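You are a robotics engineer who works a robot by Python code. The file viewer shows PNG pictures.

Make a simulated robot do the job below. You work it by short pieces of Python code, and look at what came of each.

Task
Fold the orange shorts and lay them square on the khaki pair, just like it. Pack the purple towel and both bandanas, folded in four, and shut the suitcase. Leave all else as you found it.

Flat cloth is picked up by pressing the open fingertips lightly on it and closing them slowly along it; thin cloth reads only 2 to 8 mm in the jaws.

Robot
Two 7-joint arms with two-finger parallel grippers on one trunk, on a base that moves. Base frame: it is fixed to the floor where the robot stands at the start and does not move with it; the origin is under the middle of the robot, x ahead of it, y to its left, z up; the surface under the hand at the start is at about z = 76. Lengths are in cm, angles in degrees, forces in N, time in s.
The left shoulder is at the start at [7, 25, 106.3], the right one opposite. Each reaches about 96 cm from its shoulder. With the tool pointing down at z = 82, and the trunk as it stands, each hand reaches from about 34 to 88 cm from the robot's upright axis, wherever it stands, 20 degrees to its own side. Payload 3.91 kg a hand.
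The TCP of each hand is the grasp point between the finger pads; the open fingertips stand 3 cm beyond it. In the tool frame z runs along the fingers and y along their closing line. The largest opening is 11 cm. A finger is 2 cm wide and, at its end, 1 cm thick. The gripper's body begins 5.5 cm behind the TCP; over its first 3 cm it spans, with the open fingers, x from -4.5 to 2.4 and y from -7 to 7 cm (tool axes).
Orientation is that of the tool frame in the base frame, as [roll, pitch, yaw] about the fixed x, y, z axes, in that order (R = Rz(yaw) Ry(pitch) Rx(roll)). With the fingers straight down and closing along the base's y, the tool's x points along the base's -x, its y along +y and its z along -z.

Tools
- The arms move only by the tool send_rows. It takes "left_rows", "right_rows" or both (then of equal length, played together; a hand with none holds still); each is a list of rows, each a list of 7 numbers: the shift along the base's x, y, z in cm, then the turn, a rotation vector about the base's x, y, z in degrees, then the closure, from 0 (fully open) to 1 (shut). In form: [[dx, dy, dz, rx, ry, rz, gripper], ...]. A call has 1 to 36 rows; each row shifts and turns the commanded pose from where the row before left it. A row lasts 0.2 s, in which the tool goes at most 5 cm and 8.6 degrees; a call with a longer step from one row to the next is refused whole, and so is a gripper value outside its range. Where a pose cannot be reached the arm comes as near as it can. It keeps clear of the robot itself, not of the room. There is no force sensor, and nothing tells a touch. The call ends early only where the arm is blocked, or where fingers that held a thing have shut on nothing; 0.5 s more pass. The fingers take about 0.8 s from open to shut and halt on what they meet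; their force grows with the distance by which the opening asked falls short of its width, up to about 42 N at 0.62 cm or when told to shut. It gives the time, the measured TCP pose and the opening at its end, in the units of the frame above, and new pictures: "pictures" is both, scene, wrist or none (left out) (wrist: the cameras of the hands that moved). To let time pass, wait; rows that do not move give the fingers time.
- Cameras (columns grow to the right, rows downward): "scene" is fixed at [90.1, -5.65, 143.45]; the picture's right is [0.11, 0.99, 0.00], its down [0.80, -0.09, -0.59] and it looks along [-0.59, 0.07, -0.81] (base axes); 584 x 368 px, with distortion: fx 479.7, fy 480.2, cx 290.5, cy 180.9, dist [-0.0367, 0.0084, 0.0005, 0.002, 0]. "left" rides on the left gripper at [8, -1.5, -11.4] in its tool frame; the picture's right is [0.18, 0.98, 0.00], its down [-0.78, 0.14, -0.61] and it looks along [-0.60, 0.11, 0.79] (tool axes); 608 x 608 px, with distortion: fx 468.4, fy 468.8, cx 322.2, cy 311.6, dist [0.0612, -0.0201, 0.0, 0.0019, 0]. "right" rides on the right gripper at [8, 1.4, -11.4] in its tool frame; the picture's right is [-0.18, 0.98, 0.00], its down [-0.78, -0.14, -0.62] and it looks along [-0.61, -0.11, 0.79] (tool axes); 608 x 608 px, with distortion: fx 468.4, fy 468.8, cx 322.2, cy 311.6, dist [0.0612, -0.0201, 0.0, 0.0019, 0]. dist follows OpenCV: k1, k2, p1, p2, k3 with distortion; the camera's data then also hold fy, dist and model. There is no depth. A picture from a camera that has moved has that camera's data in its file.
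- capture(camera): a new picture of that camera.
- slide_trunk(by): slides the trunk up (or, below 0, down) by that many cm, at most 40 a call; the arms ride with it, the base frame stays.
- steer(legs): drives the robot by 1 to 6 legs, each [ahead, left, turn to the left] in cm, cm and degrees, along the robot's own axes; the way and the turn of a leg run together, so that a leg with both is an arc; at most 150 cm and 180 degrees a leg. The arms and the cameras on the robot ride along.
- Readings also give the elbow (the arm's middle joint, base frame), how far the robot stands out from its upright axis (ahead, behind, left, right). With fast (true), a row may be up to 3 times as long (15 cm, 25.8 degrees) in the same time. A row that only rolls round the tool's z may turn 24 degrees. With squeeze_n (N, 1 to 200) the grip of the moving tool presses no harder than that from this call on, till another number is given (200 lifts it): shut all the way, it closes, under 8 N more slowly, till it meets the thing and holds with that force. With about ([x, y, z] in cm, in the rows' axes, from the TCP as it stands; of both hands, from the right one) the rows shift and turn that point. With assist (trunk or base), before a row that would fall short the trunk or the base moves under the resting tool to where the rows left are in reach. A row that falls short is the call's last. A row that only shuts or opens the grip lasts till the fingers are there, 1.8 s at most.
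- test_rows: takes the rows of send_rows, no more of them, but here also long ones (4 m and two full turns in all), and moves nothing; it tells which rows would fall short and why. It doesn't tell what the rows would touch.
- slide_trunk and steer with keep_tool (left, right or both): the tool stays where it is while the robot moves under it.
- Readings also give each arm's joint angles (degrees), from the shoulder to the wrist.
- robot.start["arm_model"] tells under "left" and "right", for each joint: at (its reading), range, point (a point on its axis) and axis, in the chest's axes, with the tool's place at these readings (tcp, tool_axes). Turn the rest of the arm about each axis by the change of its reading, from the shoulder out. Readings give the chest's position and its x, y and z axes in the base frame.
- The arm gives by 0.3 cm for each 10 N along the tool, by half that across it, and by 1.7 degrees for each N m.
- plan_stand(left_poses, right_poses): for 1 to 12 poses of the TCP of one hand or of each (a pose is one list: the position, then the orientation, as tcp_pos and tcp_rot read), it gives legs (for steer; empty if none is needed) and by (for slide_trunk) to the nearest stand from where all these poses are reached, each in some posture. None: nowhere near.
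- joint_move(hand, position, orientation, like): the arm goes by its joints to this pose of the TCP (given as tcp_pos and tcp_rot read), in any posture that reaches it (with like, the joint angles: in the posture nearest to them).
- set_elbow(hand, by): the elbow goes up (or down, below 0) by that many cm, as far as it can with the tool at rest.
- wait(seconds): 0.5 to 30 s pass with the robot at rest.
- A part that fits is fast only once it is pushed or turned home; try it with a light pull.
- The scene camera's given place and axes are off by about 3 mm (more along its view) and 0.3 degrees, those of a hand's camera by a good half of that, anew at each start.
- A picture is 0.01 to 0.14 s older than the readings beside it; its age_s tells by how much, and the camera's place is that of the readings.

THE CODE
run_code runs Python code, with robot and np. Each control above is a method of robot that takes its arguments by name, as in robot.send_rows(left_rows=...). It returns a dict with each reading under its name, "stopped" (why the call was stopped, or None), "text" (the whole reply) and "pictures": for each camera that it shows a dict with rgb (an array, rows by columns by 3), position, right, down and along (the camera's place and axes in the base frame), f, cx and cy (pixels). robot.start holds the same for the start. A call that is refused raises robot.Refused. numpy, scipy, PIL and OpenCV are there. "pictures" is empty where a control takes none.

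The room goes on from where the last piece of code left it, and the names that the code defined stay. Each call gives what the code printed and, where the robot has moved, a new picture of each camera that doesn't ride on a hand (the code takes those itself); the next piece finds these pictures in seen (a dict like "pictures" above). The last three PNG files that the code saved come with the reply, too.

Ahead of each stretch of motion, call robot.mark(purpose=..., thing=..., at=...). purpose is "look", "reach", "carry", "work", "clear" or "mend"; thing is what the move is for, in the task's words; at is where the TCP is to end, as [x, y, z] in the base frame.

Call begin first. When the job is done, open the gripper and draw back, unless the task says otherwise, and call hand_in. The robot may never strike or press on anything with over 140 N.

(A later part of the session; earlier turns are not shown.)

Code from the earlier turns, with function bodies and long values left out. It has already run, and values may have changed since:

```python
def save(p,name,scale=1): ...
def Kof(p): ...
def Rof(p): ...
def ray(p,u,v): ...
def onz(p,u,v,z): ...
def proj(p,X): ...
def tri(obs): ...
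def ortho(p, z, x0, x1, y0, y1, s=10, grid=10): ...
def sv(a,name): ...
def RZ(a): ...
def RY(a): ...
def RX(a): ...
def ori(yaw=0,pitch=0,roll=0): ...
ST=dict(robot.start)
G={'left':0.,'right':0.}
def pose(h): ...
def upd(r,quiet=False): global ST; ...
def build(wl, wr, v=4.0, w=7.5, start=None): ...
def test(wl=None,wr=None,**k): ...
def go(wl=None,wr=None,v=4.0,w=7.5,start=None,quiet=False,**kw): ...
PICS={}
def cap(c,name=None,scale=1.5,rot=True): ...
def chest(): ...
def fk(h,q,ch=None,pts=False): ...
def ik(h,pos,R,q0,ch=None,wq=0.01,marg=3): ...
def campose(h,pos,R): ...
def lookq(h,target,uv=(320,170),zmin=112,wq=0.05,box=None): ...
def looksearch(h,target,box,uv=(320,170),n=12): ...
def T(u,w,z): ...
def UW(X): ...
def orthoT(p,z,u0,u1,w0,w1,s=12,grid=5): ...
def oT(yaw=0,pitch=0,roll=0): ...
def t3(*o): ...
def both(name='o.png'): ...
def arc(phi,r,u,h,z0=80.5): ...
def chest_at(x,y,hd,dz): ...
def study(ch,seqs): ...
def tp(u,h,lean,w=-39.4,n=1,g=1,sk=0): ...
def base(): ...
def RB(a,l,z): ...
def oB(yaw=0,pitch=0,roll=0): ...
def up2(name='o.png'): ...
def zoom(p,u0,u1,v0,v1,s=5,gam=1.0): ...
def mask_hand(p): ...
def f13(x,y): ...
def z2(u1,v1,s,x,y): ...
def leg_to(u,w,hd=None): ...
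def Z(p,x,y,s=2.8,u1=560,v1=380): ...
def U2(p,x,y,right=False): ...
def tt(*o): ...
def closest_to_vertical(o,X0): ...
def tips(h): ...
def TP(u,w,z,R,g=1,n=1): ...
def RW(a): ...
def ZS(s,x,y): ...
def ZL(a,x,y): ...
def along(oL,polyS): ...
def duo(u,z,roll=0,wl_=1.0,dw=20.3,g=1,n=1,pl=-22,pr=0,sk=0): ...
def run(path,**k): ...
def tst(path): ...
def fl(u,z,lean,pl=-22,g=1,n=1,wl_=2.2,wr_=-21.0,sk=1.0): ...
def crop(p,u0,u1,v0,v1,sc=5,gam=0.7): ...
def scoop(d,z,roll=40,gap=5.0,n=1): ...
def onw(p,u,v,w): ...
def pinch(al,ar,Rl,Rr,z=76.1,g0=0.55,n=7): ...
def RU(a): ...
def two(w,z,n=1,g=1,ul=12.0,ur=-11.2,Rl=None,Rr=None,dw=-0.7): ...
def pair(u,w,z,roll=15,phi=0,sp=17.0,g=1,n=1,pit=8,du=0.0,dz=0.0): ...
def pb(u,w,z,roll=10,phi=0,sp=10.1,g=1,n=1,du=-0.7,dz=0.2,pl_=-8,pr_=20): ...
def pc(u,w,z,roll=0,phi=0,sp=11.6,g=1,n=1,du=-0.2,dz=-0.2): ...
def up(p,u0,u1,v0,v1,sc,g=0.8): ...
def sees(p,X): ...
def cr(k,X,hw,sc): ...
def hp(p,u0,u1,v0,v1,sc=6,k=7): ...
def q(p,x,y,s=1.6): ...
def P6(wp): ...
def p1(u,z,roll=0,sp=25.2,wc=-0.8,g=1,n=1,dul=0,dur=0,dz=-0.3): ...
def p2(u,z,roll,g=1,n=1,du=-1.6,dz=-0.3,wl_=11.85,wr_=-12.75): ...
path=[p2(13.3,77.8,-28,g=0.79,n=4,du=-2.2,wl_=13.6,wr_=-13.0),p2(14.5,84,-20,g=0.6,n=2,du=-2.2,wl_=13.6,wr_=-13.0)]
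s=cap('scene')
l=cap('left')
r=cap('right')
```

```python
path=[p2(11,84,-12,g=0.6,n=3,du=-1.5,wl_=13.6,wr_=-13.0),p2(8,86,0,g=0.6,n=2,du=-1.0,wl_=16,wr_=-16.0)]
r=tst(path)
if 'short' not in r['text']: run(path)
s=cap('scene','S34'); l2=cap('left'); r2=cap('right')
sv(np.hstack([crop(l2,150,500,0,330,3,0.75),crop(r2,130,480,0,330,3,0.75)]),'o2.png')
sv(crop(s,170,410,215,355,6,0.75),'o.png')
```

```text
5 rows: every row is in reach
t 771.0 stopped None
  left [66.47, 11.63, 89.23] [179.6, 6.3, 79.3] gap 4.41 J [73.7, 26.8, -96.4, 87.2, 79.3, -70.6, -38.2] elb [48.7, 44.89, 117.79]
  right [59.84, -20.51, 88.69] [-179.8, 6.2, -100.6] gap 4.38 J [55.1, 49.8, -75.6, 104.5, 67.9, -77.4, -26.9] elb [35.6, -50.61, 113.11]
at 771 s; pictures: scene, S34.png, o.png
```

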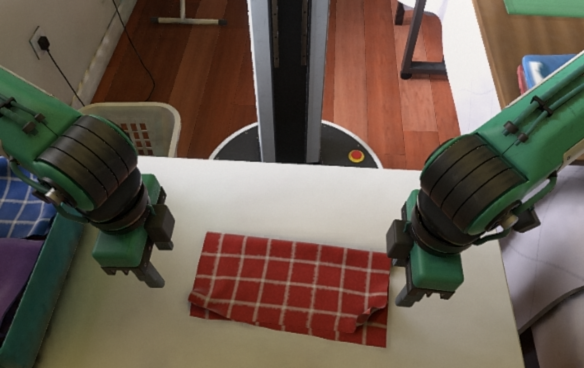

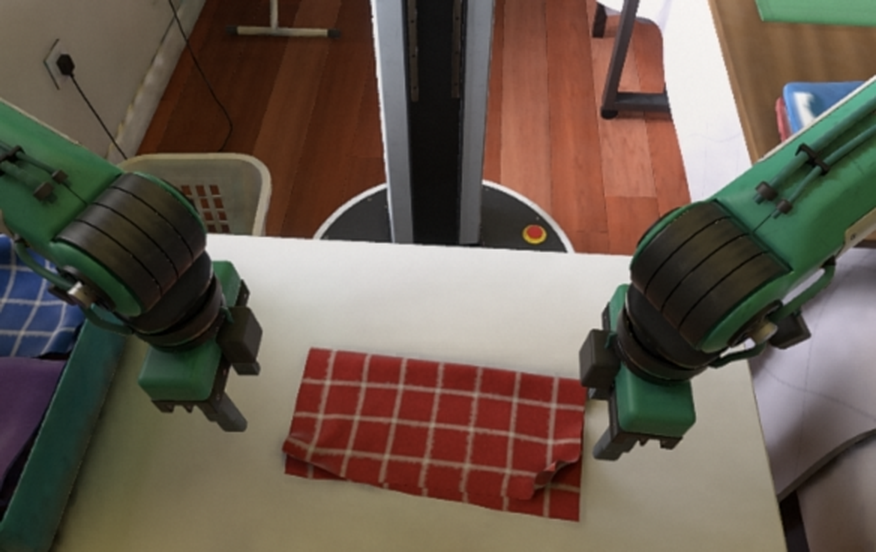

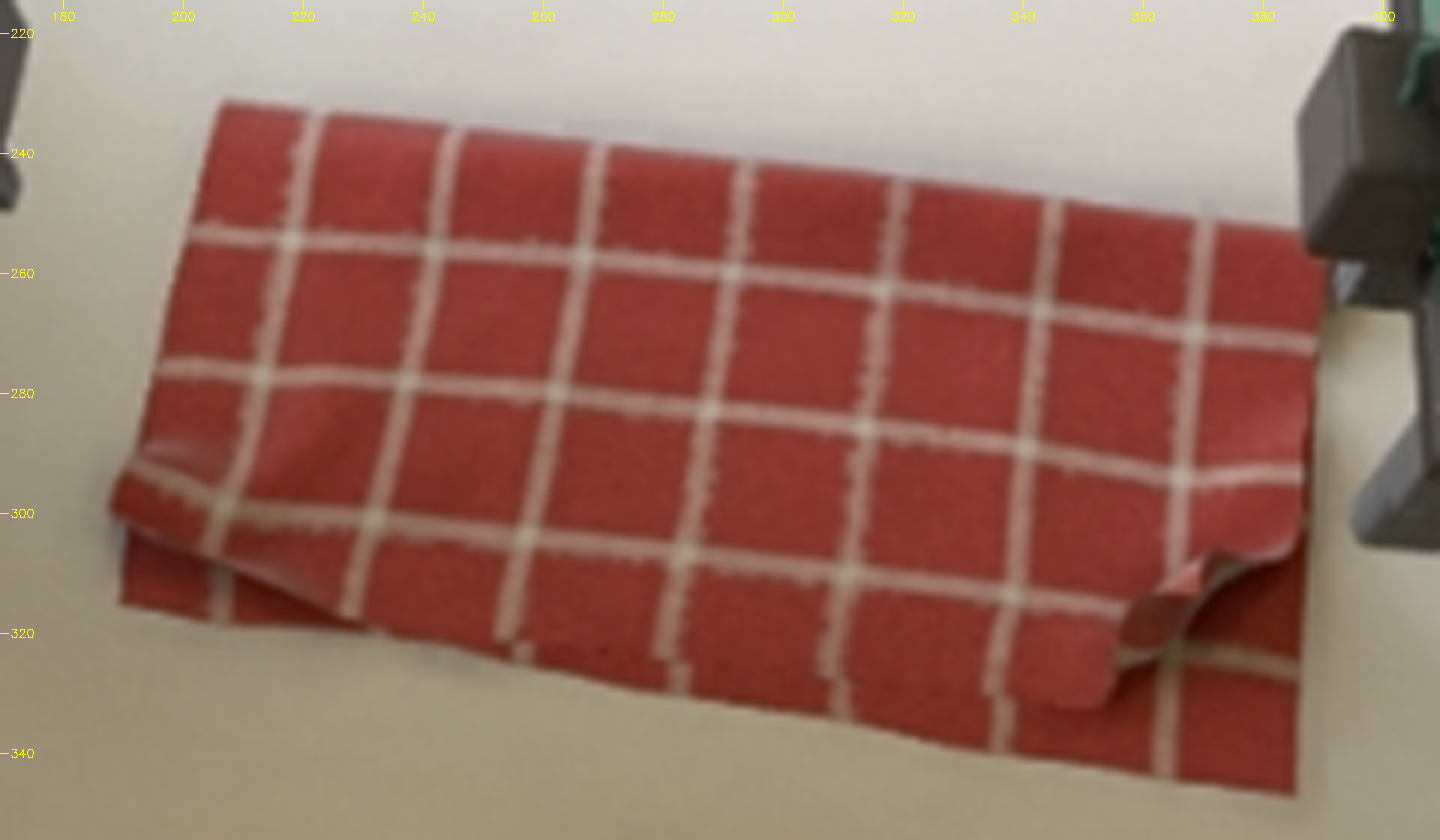

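```python
PICS['L34']=l2; PICS['R34']=r2
sv(np.hstack([crop(l2,170,500,0,330,3,0.75),crop(r2,130,460,0,330,3,0.75)]),'o2.png')
sv(orthoT(s,76.6,-8,16,-18,20,s=30,grid=2),'o.png')
```

```text
at 771 s; pictures: o2.png, o.png
```

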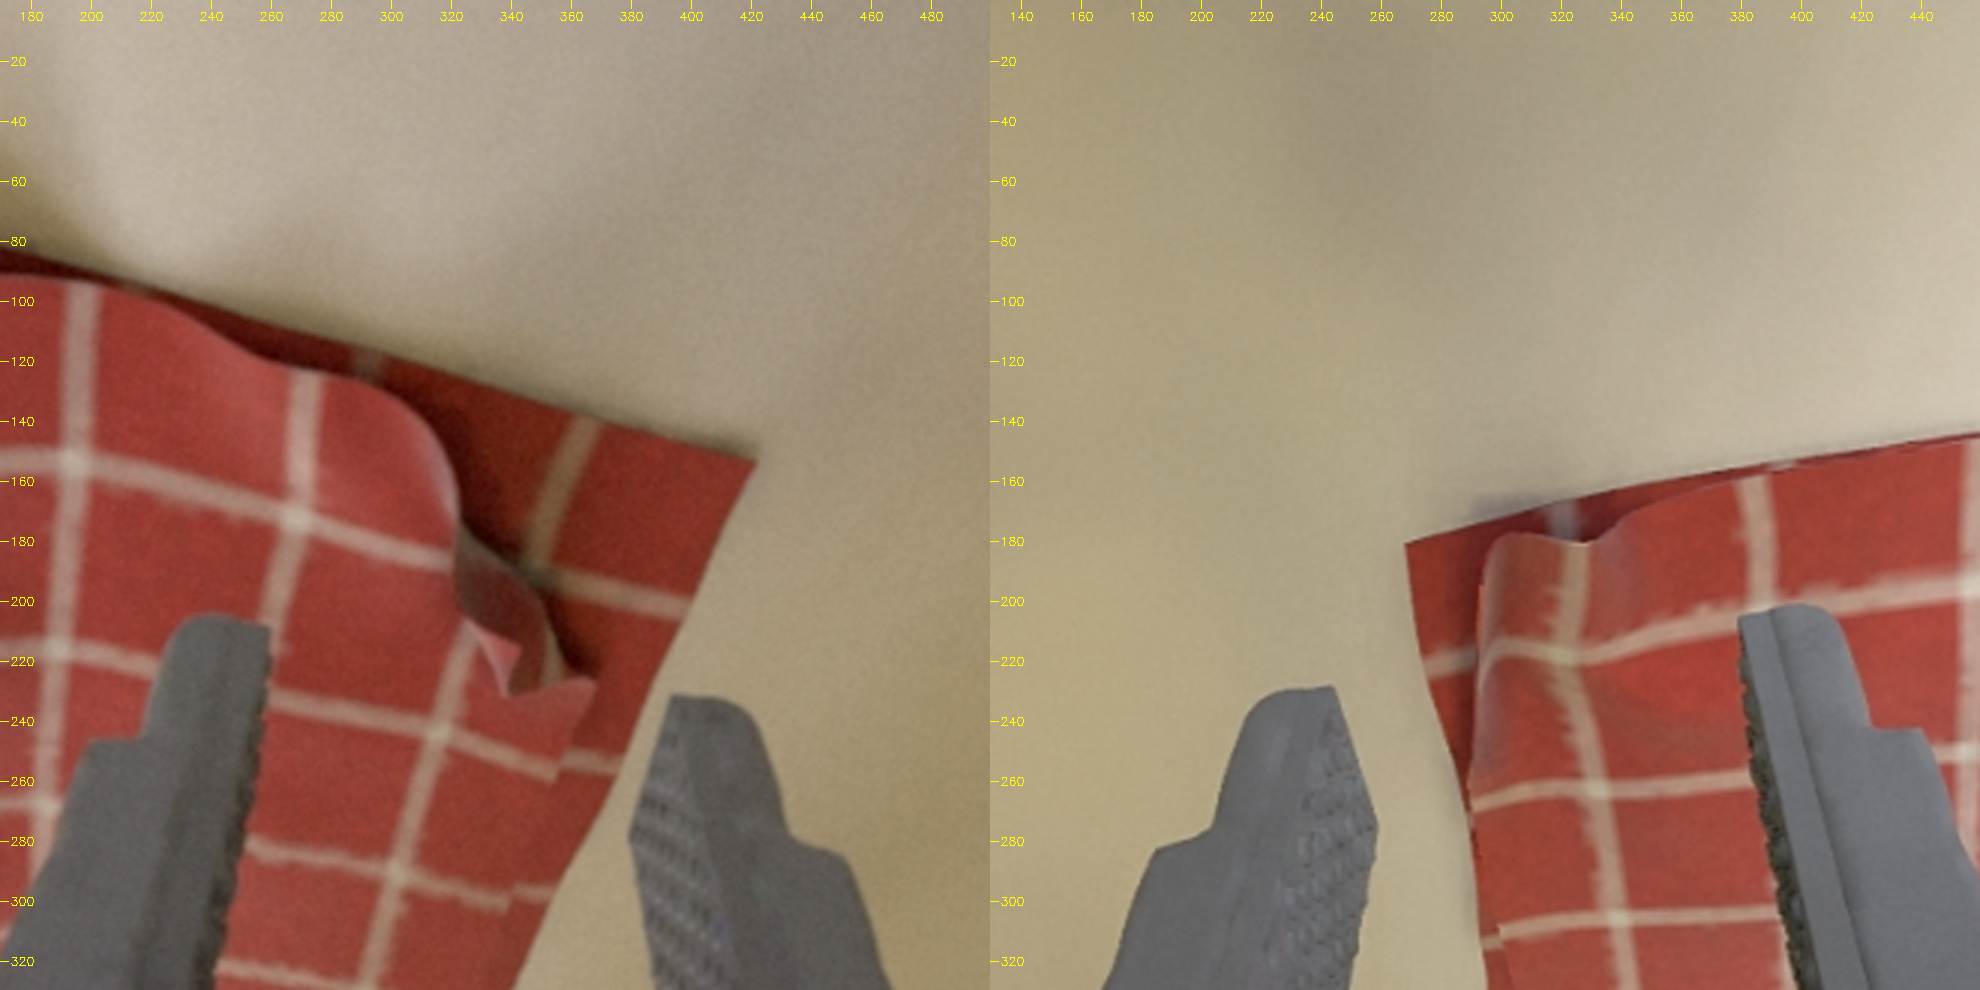

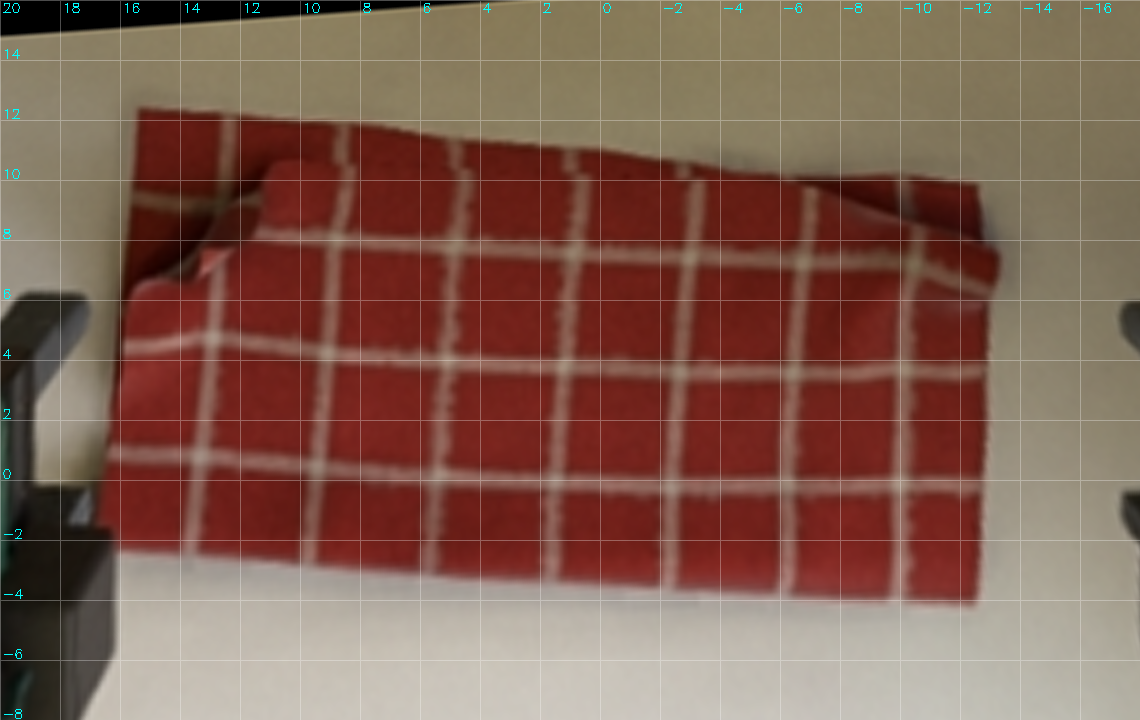

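```python
print('tipL',tt((s,369.5,308),(l2,343,216)))
for nm,px in {'lowcorner':(422,153),'base1':(322,172),'base2':(348,196),'base3':(358,224),'edge_far':(368,227),'edge_side':(300,130)}.items(): print(nm,np.round(UW(onz(l2,*px,76.55)),2))
for nm,px in {'lowcorner':(268,181),'cr1':(337,178),'x':(323,218),'x2':(331,263)}.items(): print('R',nm,np.round(UW(onz(r2,*px,76.3)),2))
sv(np.hstack([orthoT(l2,76.6,-6,16,-4,20,s=30,grid=1),orthoT(r2,76.3,-6,16,-18,6,s=30,grid=1)]),'o.png')
```

```text
tipL (array([ 8.71, 13.09, 80.08]), [0.5, 0.5])
lowcorner [12.81 15.62 76.55]
base1 [ 7.95 13.68 76.55]
base2 [ 9.61 12.54 76.55]
base3 [10.57 10.87 76.55]
edge_far [11.19 10.78 76.55]
edge_side [ 6.48 15.68 76.55]
R lowcorner [ 10.15 -13.8   76.3 ]
R cr1 [  6.53 -13.28  76.3 ]
R x [  7.69 -11.01  76.3 ]
R x2 [ 7.77 -7.75 76.3 ]
at 771 s; pictures: o.png
```

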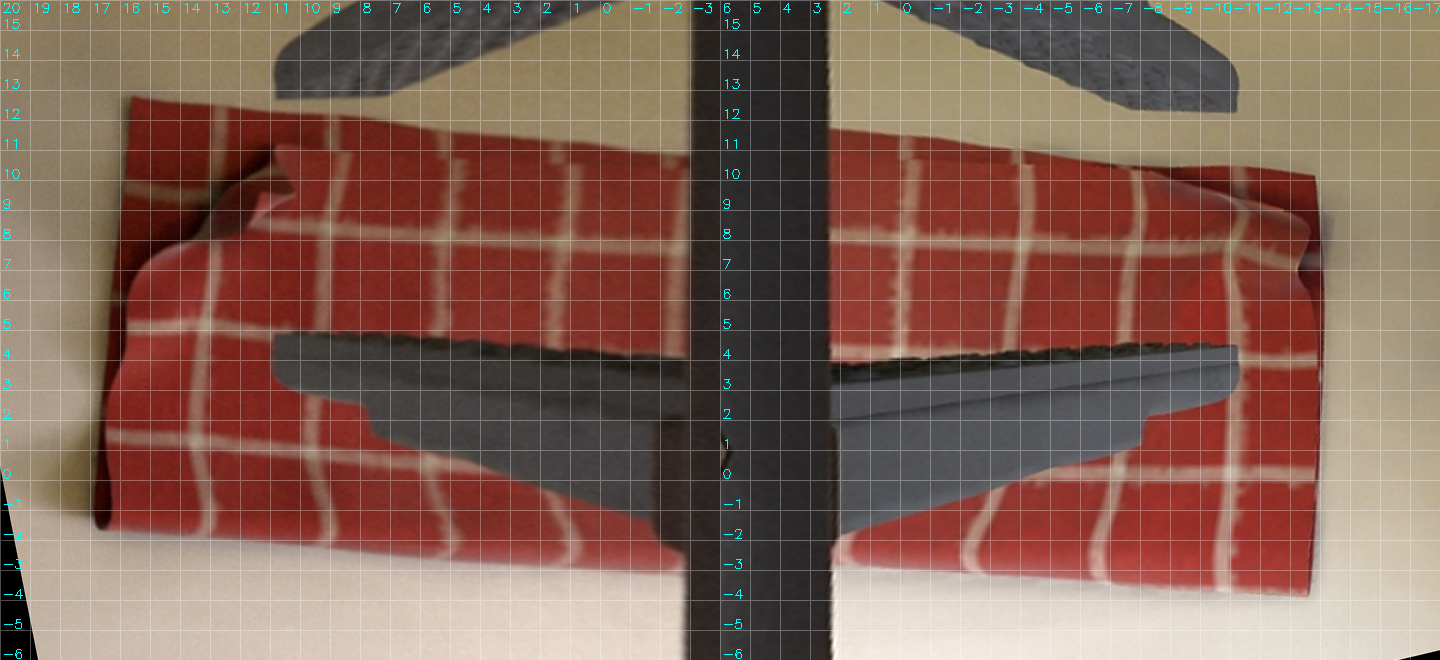

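```python
robot.mark(purpose='work',thing='red bandana',at=[float(x) for x in T(9.6,13.6,79.4)])
Ra=oT(-137,0,0); Rb=oT(-360,0,0)
wl=[TP(6,11,82.5,oT(-125,-1,0),0.82,1),TP(6.7,10.9,78.7,Ra,0.82,2),TP(9.3,13.3,77.8,Ra,0.82,3),TP(9.7,13.7,76.3,Ra,0.82,2),(None,None,None,3),TP(10.3,14,79.5,Ra,0.82,2),TP(10,8,84,oT(-160,-3,0),0.5,2)]
wr=[TP(4.8,-12,82.5,oT(-340,-1,0),0.82,1),TP(5.0,-11.4,78.0,Rb,0.82,2),TP(7.0,-11.6,77.2,Rb,0.82,3),TP(7.4,-11.6,76.0,Rb,0.82,2),(None,None,None,3),TP(7.8,-11.4,79.2,Rb,0.82,2),TP(1,-7,84,oT(-360,-3,0),0.5,2)]
r=test(wl,wr)
if 'short' not in r['text']: go(wl,wr)
s=cap('scene'); l2=cap('left'); r2=cap('right')
sv(np.hstack([l2['rgb'],r2['rgb']]),'o2.png')
sv(crop(s,170,410,215,355,6,0.75),'o.png')
```

```text
27 rows: every row is in reach
t 776.9 stopped None
  left [67.52, 2.78, 86.95] [-179.8, 2.9, 9.5] gap 5.49 J [74.9, 10.8, -101.2, 72.9, 82.1, -73.3, -105.7] elb [51.71, 34.18, 117.6]
  right [55.57, -10.26, 87.01] [179.9, 2.9, 169.6] gap 5.52 J [44.8, 35.5, -69.0, 109.2, 50.9, -92.8, 75.4] elb [37.19, -42.99, 105.03]
at 777 s; pictures: scene, o2.png, o.png
```

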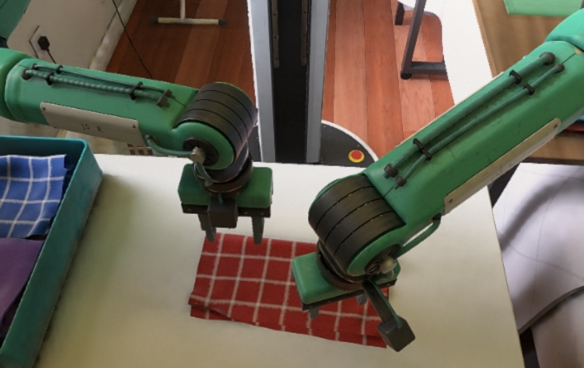

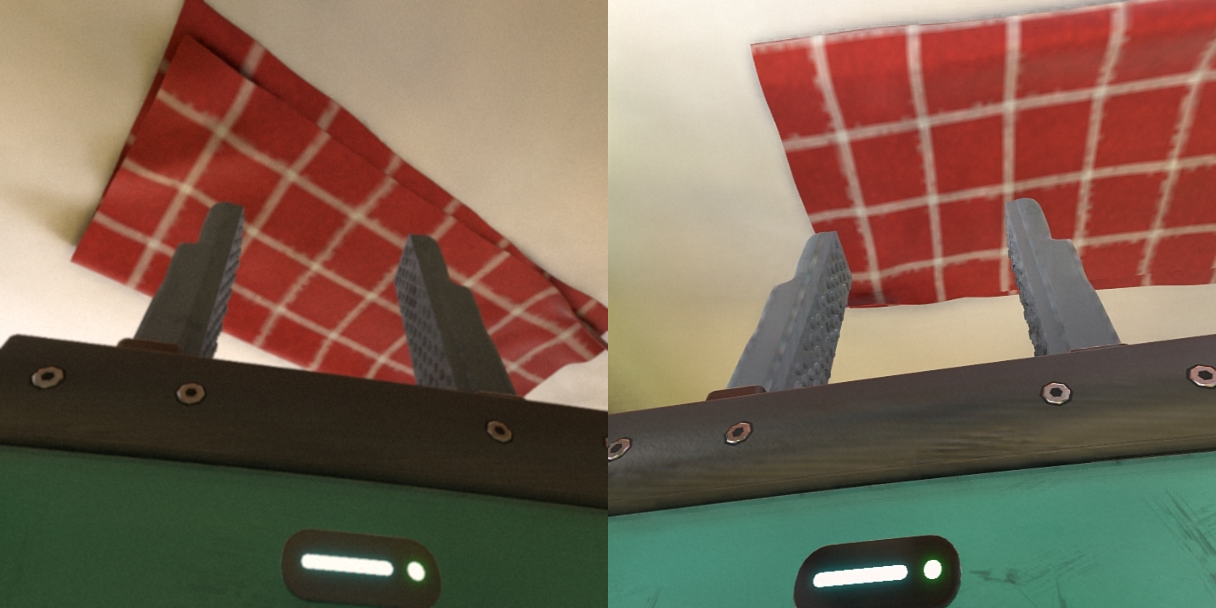

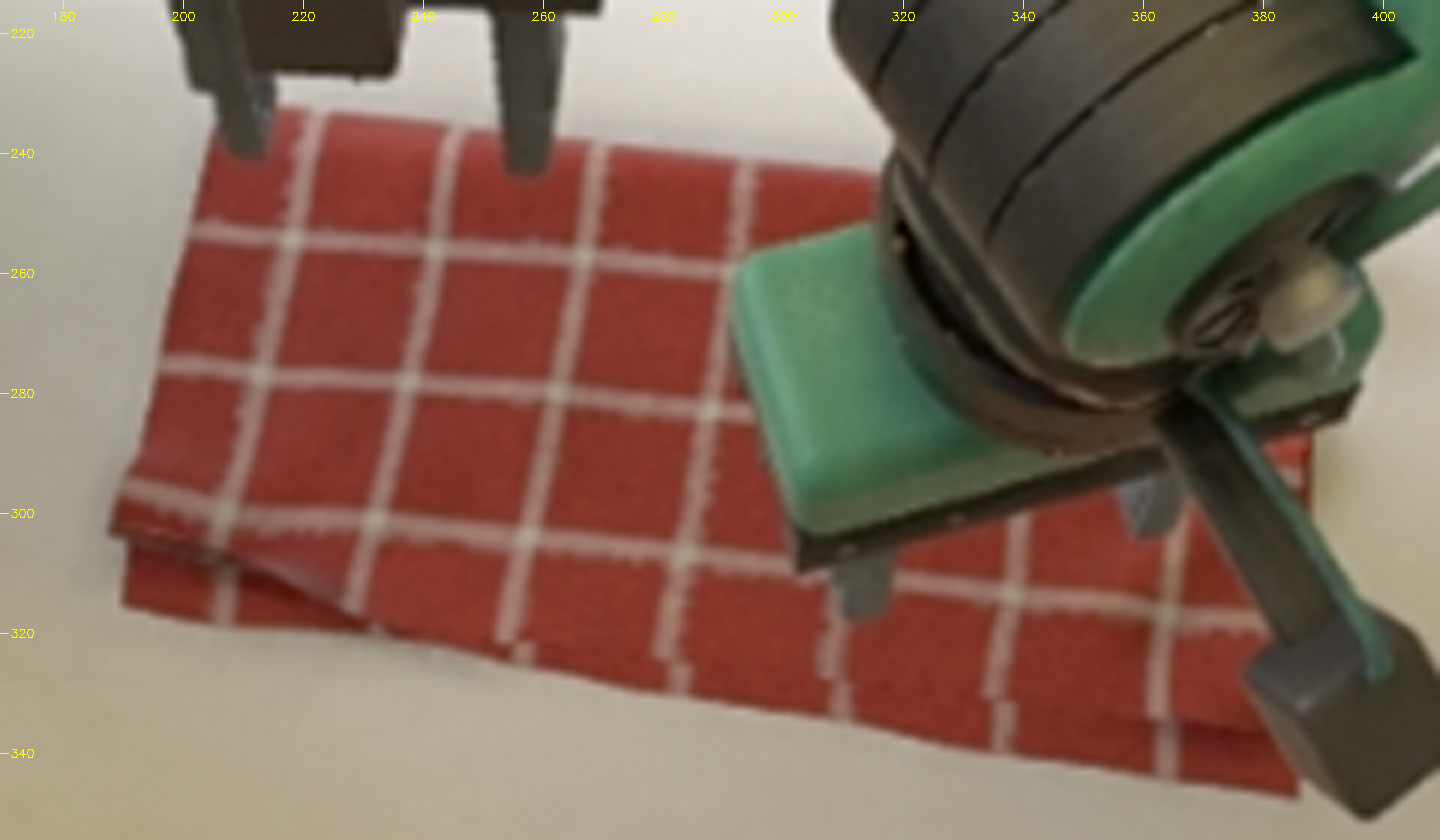

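```python
sv(np.vstack([orthoT(l2,76.6,-6,15,-17,19,s=28,grid=1),orthoT(r2,76.3,-6,15,-17,19,s=28,grid=1)]),'o.png')
```

```text
at 777 s; pictures: o.png
```

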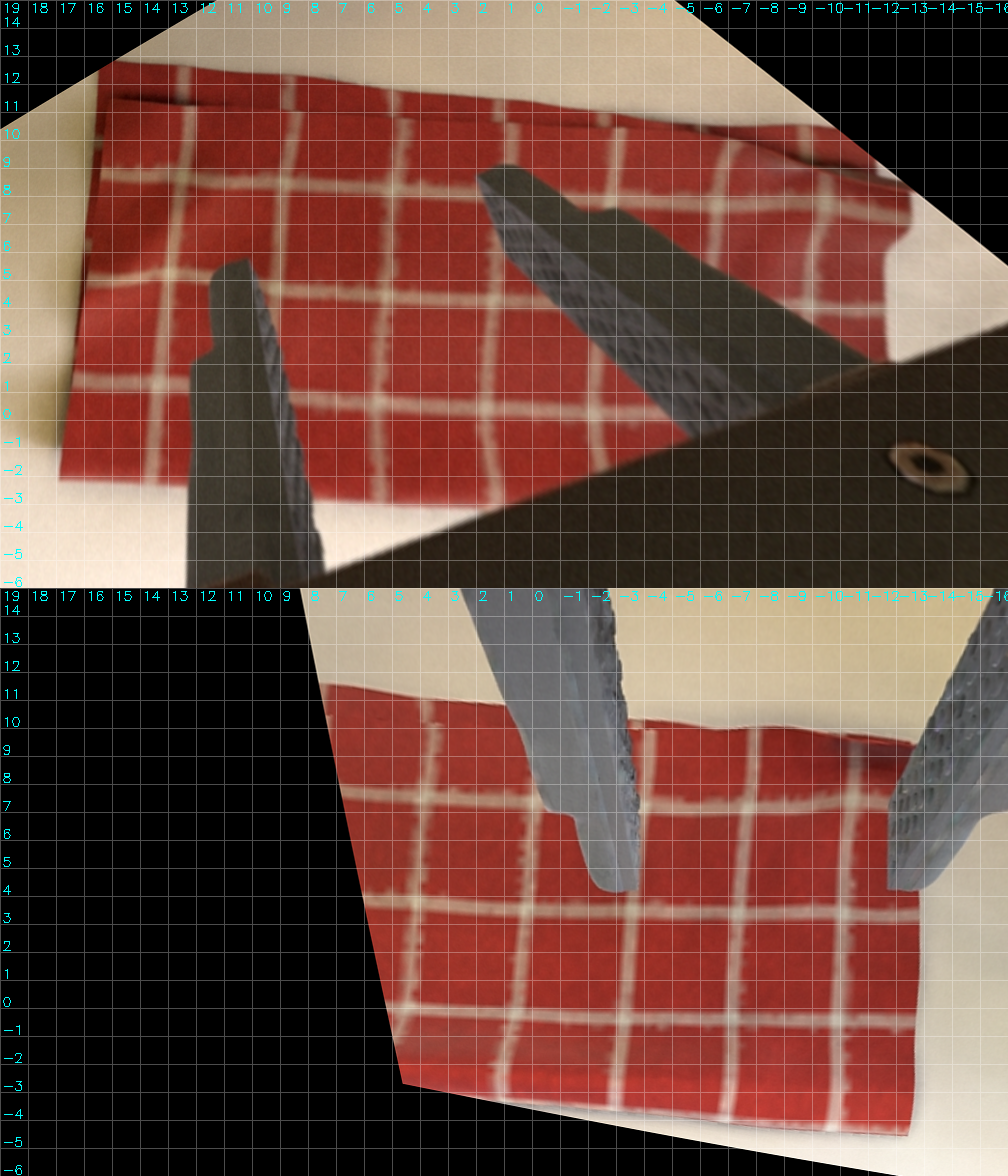

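```python
robot.mark(purpose='reach',thing='red bandana',at=[float(x) for x in T(9.5,1.3,79.2)])
Ra=oT(-183,-6,0); Rb=oT(-363,-7,0)
aL=(9.5,1.3); aR=(-2.3,1.1)
wl=[TP(*aL,79.5,Ra,0.36,3),TP(*aL,76.15,Ra,0.36,3)]
wr=[TP(*aR,79.3,Rb,0.36,3),TP(*aR,75.9,Rb,0.36,3)]
r=test(wl,wr)
if 'short' not in r['text']:
    go(wl,wr)
    print(UW(tips('left')),UW(tips('right')))
    l2=cap('left'); r2=cap('right')
    sv(np.hstack([l2['rgb'],r2['rgb']]),'o2.png')
```

```text
7 rows: every row is in reach
t 778.8 stopped None
  left [65.88, -3.76, 79.27] [-179.9, 6.0, -13.3] gap 7.02 J [67.8, -2.2, -103.7, 55.2, 82.5, -71.3, -132.0] elb [50.21, 25.2, 113.0]
  right [53.48, -1.6, 78.93] [-179.9, 7.1, 166.6] gap 7.02 J [39.8, 23.5, -76.1, 100.1, 36.8, -88.3, 84.3] elb [37.39, -35.4, 100.0]
[ 9.5   1.27 76.29] [-2.4   1.09 75.95]
at 779 s; pictures: scene, o2.png
```

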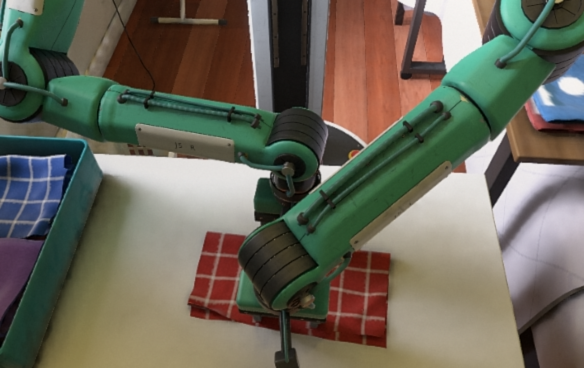

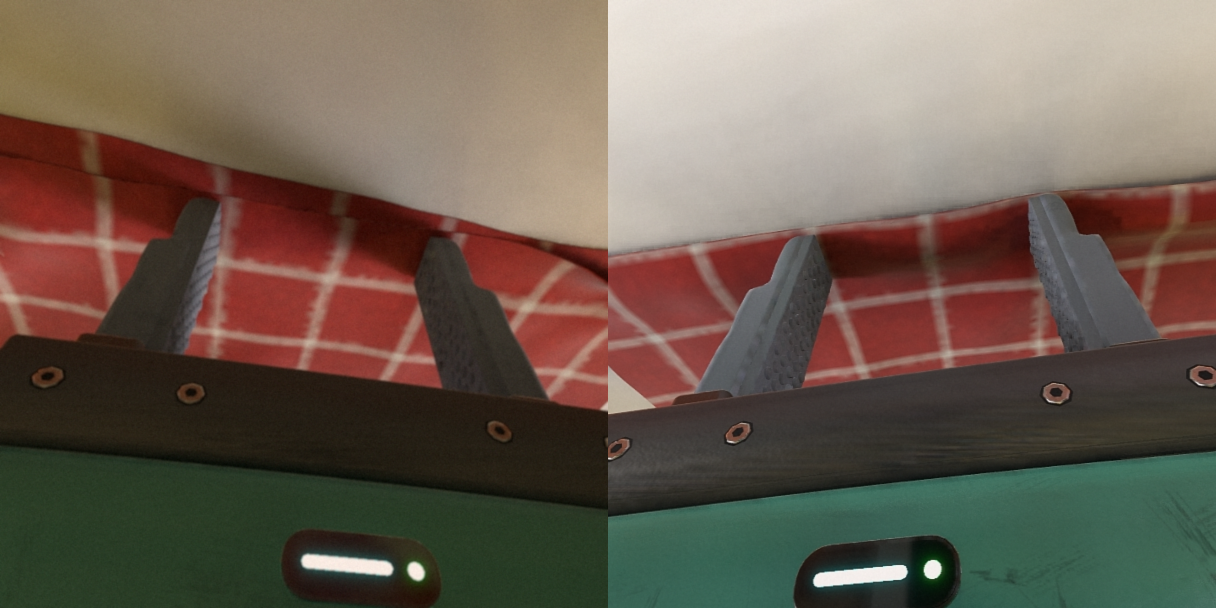

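```python
robot.mark(purpose='work',thing='red bandana',at=[float(x) for x in T(9.5,1.3,79.2)])
def closing(dz,g0=0.36,n=9):
    return [[0,0,dz,0,0,0,g0]]+[[0,0,0,0,0,0,g0+(0.9-g0)*(k+1)/n] for k in range(n)]+[[0,0,0,0,0,0,1.0],[0,0,0,0,0,0,1.0]]
r=upd(robot.send_rows(left_rows=closing(-0.17),right_rows=closing(-0.25),pictures='none')); G['left']=G['right']=1.0
print(UW(tips('left')),UW(tips('right')))
l2=cap('left'); r2=cap('right')
sv(np.hstack([crop(l2,120,520,80,380,2,0.75),crop(r2,110,510,80,380,2,0.75)]),'o2.png')
```

```text
t 788.6 stopped None
  left [65.89, -3.94, 79.27] [179.6, 5.7, -13.6] gap 1.11 J [68.1, -2.2, -104.3, 55.3, 83.3, -70.6, -132.3] elb [50.29, 25.11, 113.09]
  right [53.52, -1.58, 78.93] [179.8, 7.2, 166.5] gap 0.27 J [40.3, 23.6, -76.7, 100.1, 37.2, -87.8, 84.7] elb [37.59, -35.49, 100.2]
[ 9.56  1.07 76.28] [-2.36  1.13 75.95]
at 789 s; pictures: scene, o2.png
```

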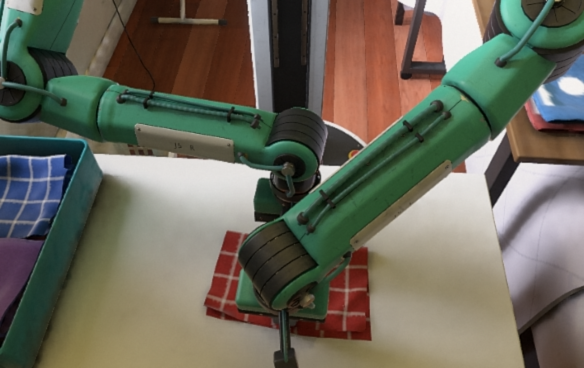

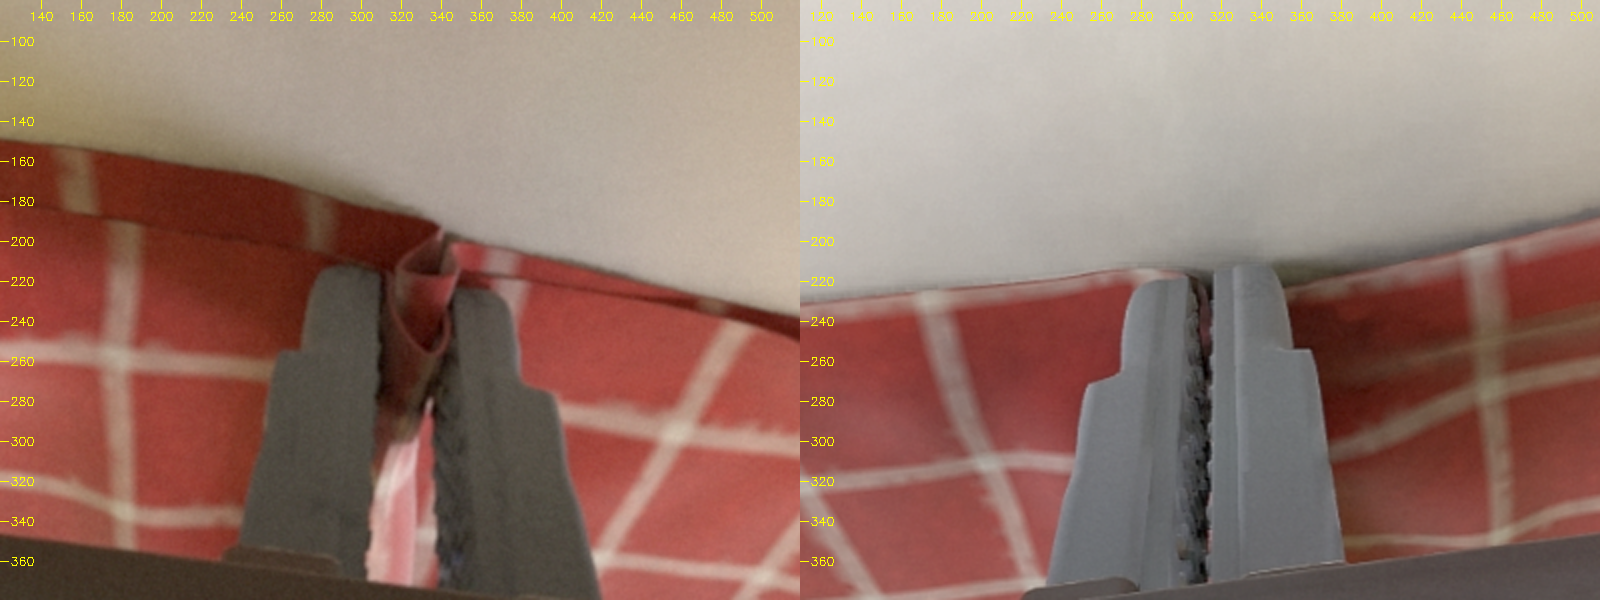

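```python
r=upd(robot.send_rows(left_rows=[[0,0,0.15,0,0,0,1],[0,0,0.15,0,0,0,1],[0,0,0,0,0,0,1],[0,0,0,0,0,0,1]],pictures='none'))
l2=cap('left')
sv(crop(l2,120,520,80,380,2,0.75),'o2.png')
```

```text
t 789.5 stopped None
  left [65.86, -3.76, 79.28] [179.7, 5.8, -13.4] gap 0.3 J [68.2, -1.9, -104.2, 55.7, 83.2, -70.6, -132.0] elb [50.41, 25.3, 113.1]
  right [53.52, -1.58, 78.93] [179.9, 7.1, 166.5] gap 0.27 J [40.3, 23.6, -76.6, 100.2, 37.2, -87.9, 84.7] elb [37.6, -35.62, 100.21]
at 790 s; pictures: scene, o2.png
```

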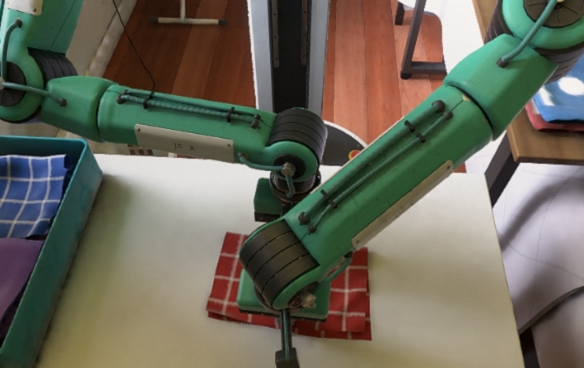

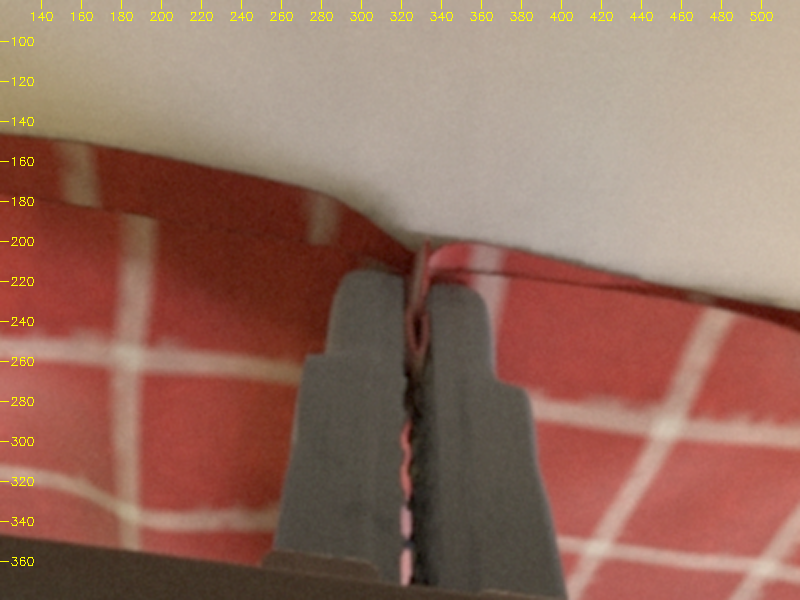

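```python
def pq(u,w,z,roll=0,phi=0,g=1,n=1,sp=11.4,off=(-0.4,-0.9),pl=-6,pr=-7,side=0):
    d=np.array([-np.sin(np.radians(phi)),np.cos(np.radians(phi))])*sp/2
    return (TP(u+d[0],w+d[1],z,oT(-90+phi,pl+side,roll),g,n),TP(u-d[0]+off[0],w-d[1]+off[1],z-0.3,oT(-270+phi,pr-side,-roll),g,n))
print([np.round(UW(x[0]+3*x[1].as_matrix()[:,2]),2) for x in pq(3.8,1.6,76.3,0,-94)])
robot.mark(purpose='work',thing='red bandana',at=[float(x) for x in T(10,1.3,94)])
path=[pq(3.8,1.6,83,0,-94,n=4),pq(4.2,1.6,91,0,-92,n=3)]
r=tst(path)
if 'short' not in r['text']: run(path)
l2=cap('left'); r2=cap('right')
sv(np.hstack([crop(l2,170,470,0,330,3,0.75),crop(r2,160,460,0,330,3,0.75)]),'o2.png')
```

```text
[array([ 9.49,  1.2 , 76.3 ]), array([-2.29,  1.1 , 76.  ])]
7 rows: every row is in reach
t 791.4 stopped None
  left [66.37, -3.67, 93.97] [-179.8, 6.1, -12.2] gap 0.3 J [80.0, 3.2, -98.8, 70.0, 88.5, -81.3, -124.3] elb [52.89, 28.81, 121.1]
  right [54.04, -1.88, 93.38] [180.0, 6.7, 167.7] gap 0.27 J [49.0, 24.4, -69.4, 113.0, 48.6, -104.0, 87.5] elb [41.61, -36.19, 104.5]
at 792 s; pictures: scene, o2.png
```

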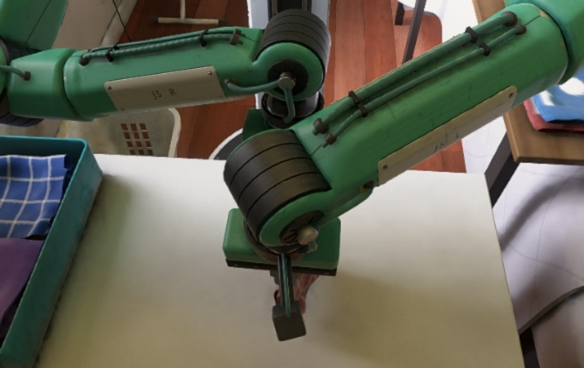

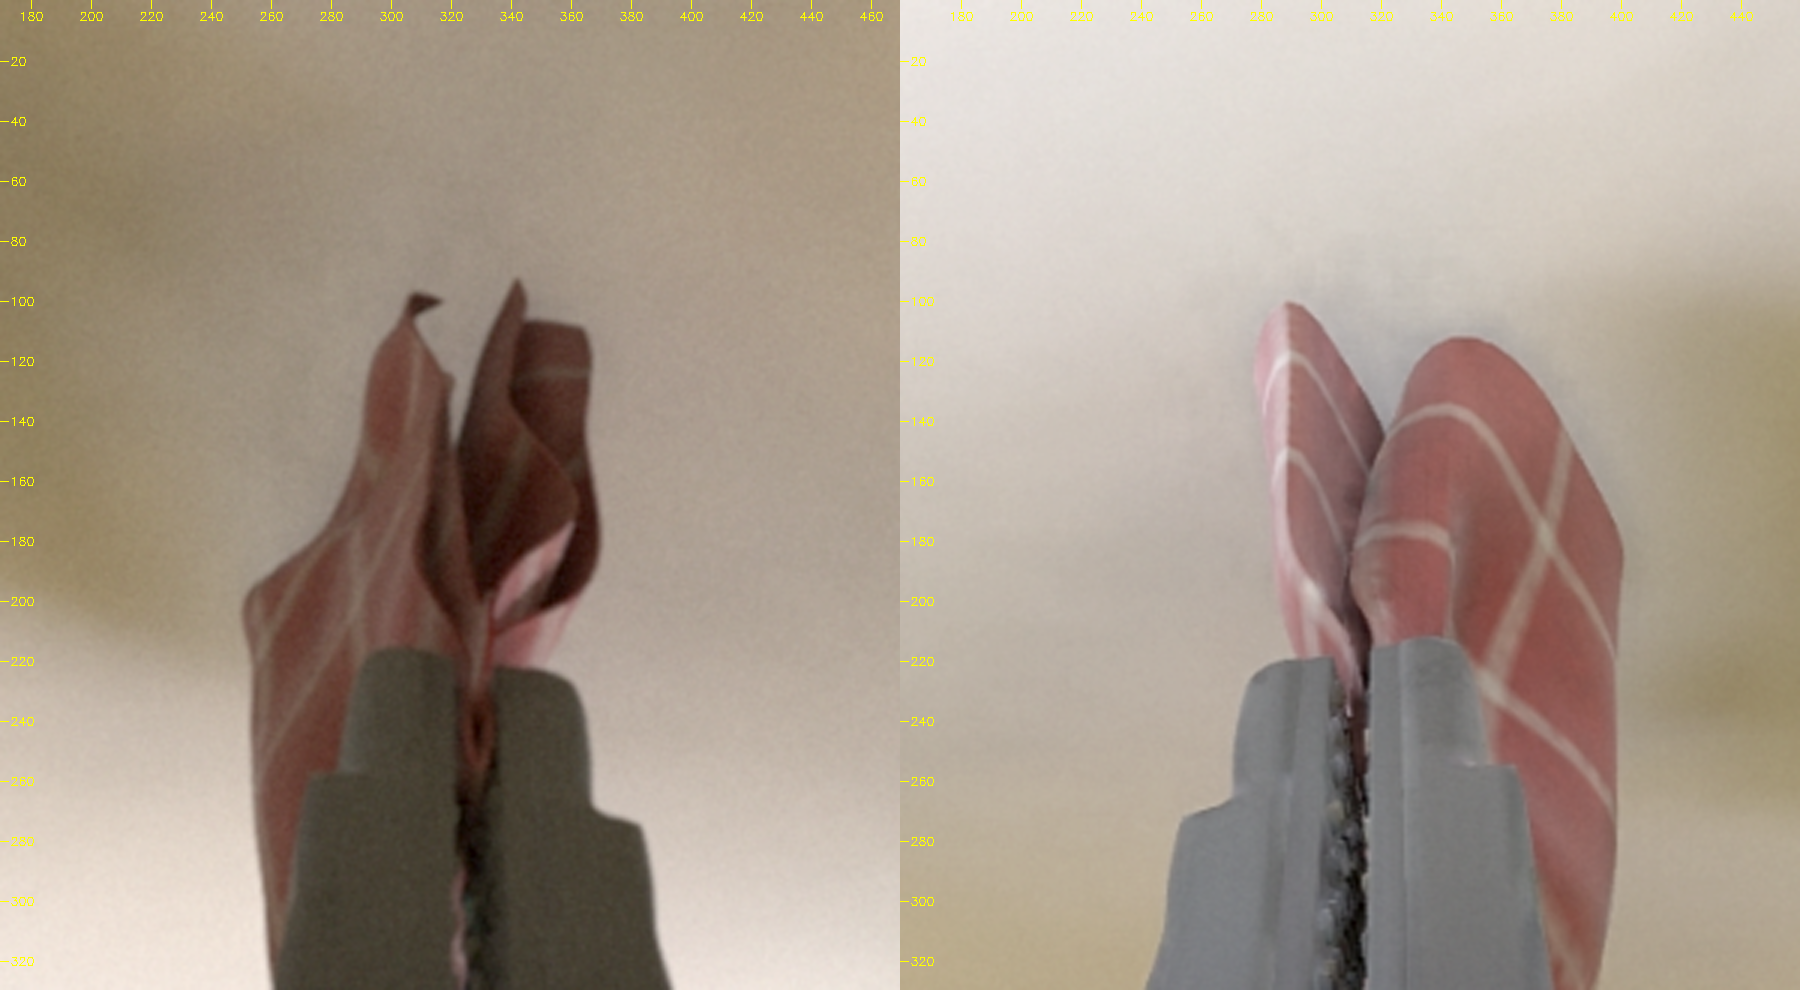

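```python
robot.mark(purpose='carry',thing='red bandana',at=[float(x) for x in T(-6,-37,104)])
phis=np.linspace(-92,44,8)[1:]
path=[pq(4.2+5.8*(i+1)/7,1.6-0.3*(i+1)/7,91+9.5*min(1,(i+1)/6),0,ph,n=3) for i,ph in enumerate(phis)]
r=tst(path)
if 'short' not in r['text']:
    r=run(path)
    print(UW(tips('left')),UW(tips('right')))
```

```text
21 rows: every row is in reach
t 796.5 stopped None
  left [62.77, 1.17, 103.46] [-180.0, 6.1, 123.5] gap 0.3 J [86.8, 17.5, -94.6, 96.1, 83.7, -79.1, 23.1] elb [52.3, 38.7, 126.09]
  right [68.78, -9.64, 103.22] [-179.8, 7.1, -56.7] gap 0.27 J [71.7, 31.2, -72.2, 89.7, 80.6, -94.8, -67.9] elb [46.61, -40.41, 118.01]
[  6.08   5.3  100.48] [ 13.49  -3.73 100.24]
at 797 s; pictures: scene
```

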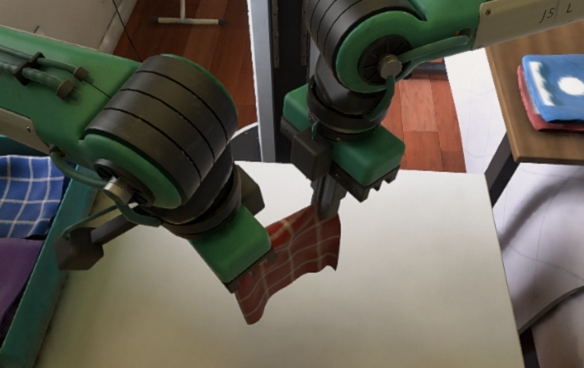

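```python
b,h=base()
for hh in('left','right'):
    p,R=pose(hh)
    for nm,x in {'cam':[8,0,-11.4],'body+':[2.4,7,-6],'body-':[2.4,-7,-6],'b2':[-4.5,7,-6],'b3':[-4.5,-7,-6],'wrist':[0,0,-19]}.items():
        X=p+R.apply(x); print(hh,nm,round(float(np.linalg.norm((X-b)[:2])),1),round(float(X[2]),1),end=' | ')
    print()
print('lid corner radius',np.linalg.norm((T(24.5,-33.3,0)-b)[:2]))
# reach test of the drape, as seen from the turned base
def turned(wp,a):
    Rz=RZ(-a); return (b+Rz.apply(wp[0]-b),Rz*wp[1])+tuple(wp[2:])
def drape(wc,side=0):
    return [pq(7,wc,96.5,10,side=side),pq(6,wc,94.8,12,side=side),pq(4,wc,93.4,15,side=side),pq(1,wc,91.8,20,side=side),pq(-3,wc,89.4,25,side=side),pq(-6.8,wc,86.5,30,side=side),pq(-9.2,wc,83.8,32,side=side)]
for a in (-42,-46,-50):
    pth=[(turned(x,a),turned(y,a)) for x,y in drape(-57.3)]
    print(a,end=' '); r=tst(pth)
```

```text
left cam 51.6 113.9 | left body+ 60.7 109.2 | left body- 49.1 109.2 | left b2 64.4 109.9 | left b3 53.6 109.9 | left wrist 55.3 122.4 | 
right cam 70.8 113.5 | right body+ 61.6 108.9 | right body- 71.0 108.9 | right b2 56.3 109.7 | right b3 66.5 109.8 | right wrist 65.5 122.1 | 
lid corner radius 80.82023353638371
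-42 14 rows: every row is in reach
-46 14 rows: every row is in reach
-50 14 rows: every row is in reach
at 797 s; pictures: scene
```

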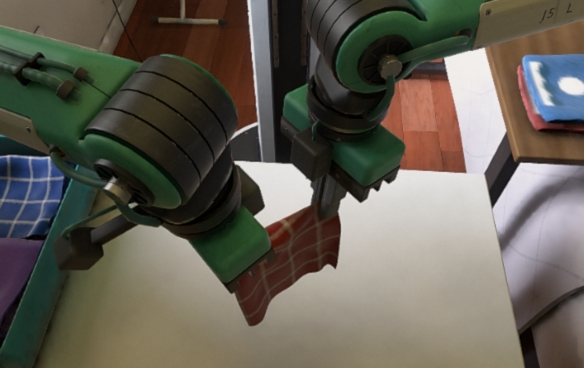

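```python
robot.mark(purpose='carry',thing='red bandana',at=[float(x) for x in T(6.5,-51.6,100)])
upd(robot.steer(legs=[[0,0,-45]]))
print(ST['robot x, y, heading'],UW(base()[0]),UW(tips('left')),UW(tips('right')))
OFF=(-0.8,-0.5)
path=[pq(6.5,-57.3,97.5,8,0,n=6,off=OFF)]
r=tst(path)
if 'short' not in r['text']: run(path)
print(UW(tips('left')),UW(tips('right')))
l2=cap('left','L35'); r2=cap('right','R35')
sv(np.hstack([l2['rgb'],r2['rgb']]),'o2.png')
sv(np.hstack([orthoT(l2,80.5,-16,18,-72,-38,s=22,grid=2),orthoT(r2,80.5,-16,18,-72,-38,s=22,grid=2)]),'o.png')
```

```text
t 799.8 stopped None
  left [43.37, -38.78, 103.45] [180.0, 6.1, 77.2] gap 0.3 J [86.8, 17.5, -94.6, 96.0, 83.8, -79.1, 23.1] elb [63.2, -5.21, 126.1]
  right [39.67, -50.59, 103.21] [-179.8, 7.1, -103.1] gap 0.27 J [71.7, 31.2, -72.2, 89.8, 80.6, -94.7, -67.9] elb [2.1, -55.81, 117.91]
[6.77, 4.1, -46.8] [-49.74  -1.79   0.  ] [ -5.95 -37.6  100.47] [ -7.39 -49.2  100.23]
6 rows: every row is in reach
t 801.7 stopped None
  left [52.53, -54.72, 100.45] [172.0, 6.0, 79.5] gap 0.33 J [84.4, -2.0, -95.0, 50.5, 80.4, -76.5, 1.0] elb [54.1, -15.29, 124.3]
  right [49.52, -67.01, 100.14] [-171.8, 7.2, -100.4] gap 0.27 J [76.0, 15.0, -69.3, 40.8, 77.1, -84.0, -103.0] elb [12.88, -51.9, 119.62]
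[  6.39 -51.6   97.5 ] [  5.68 -63.55  97.19]
at 802 s; pictures: scene, R35.png, o2.png, o.png
```

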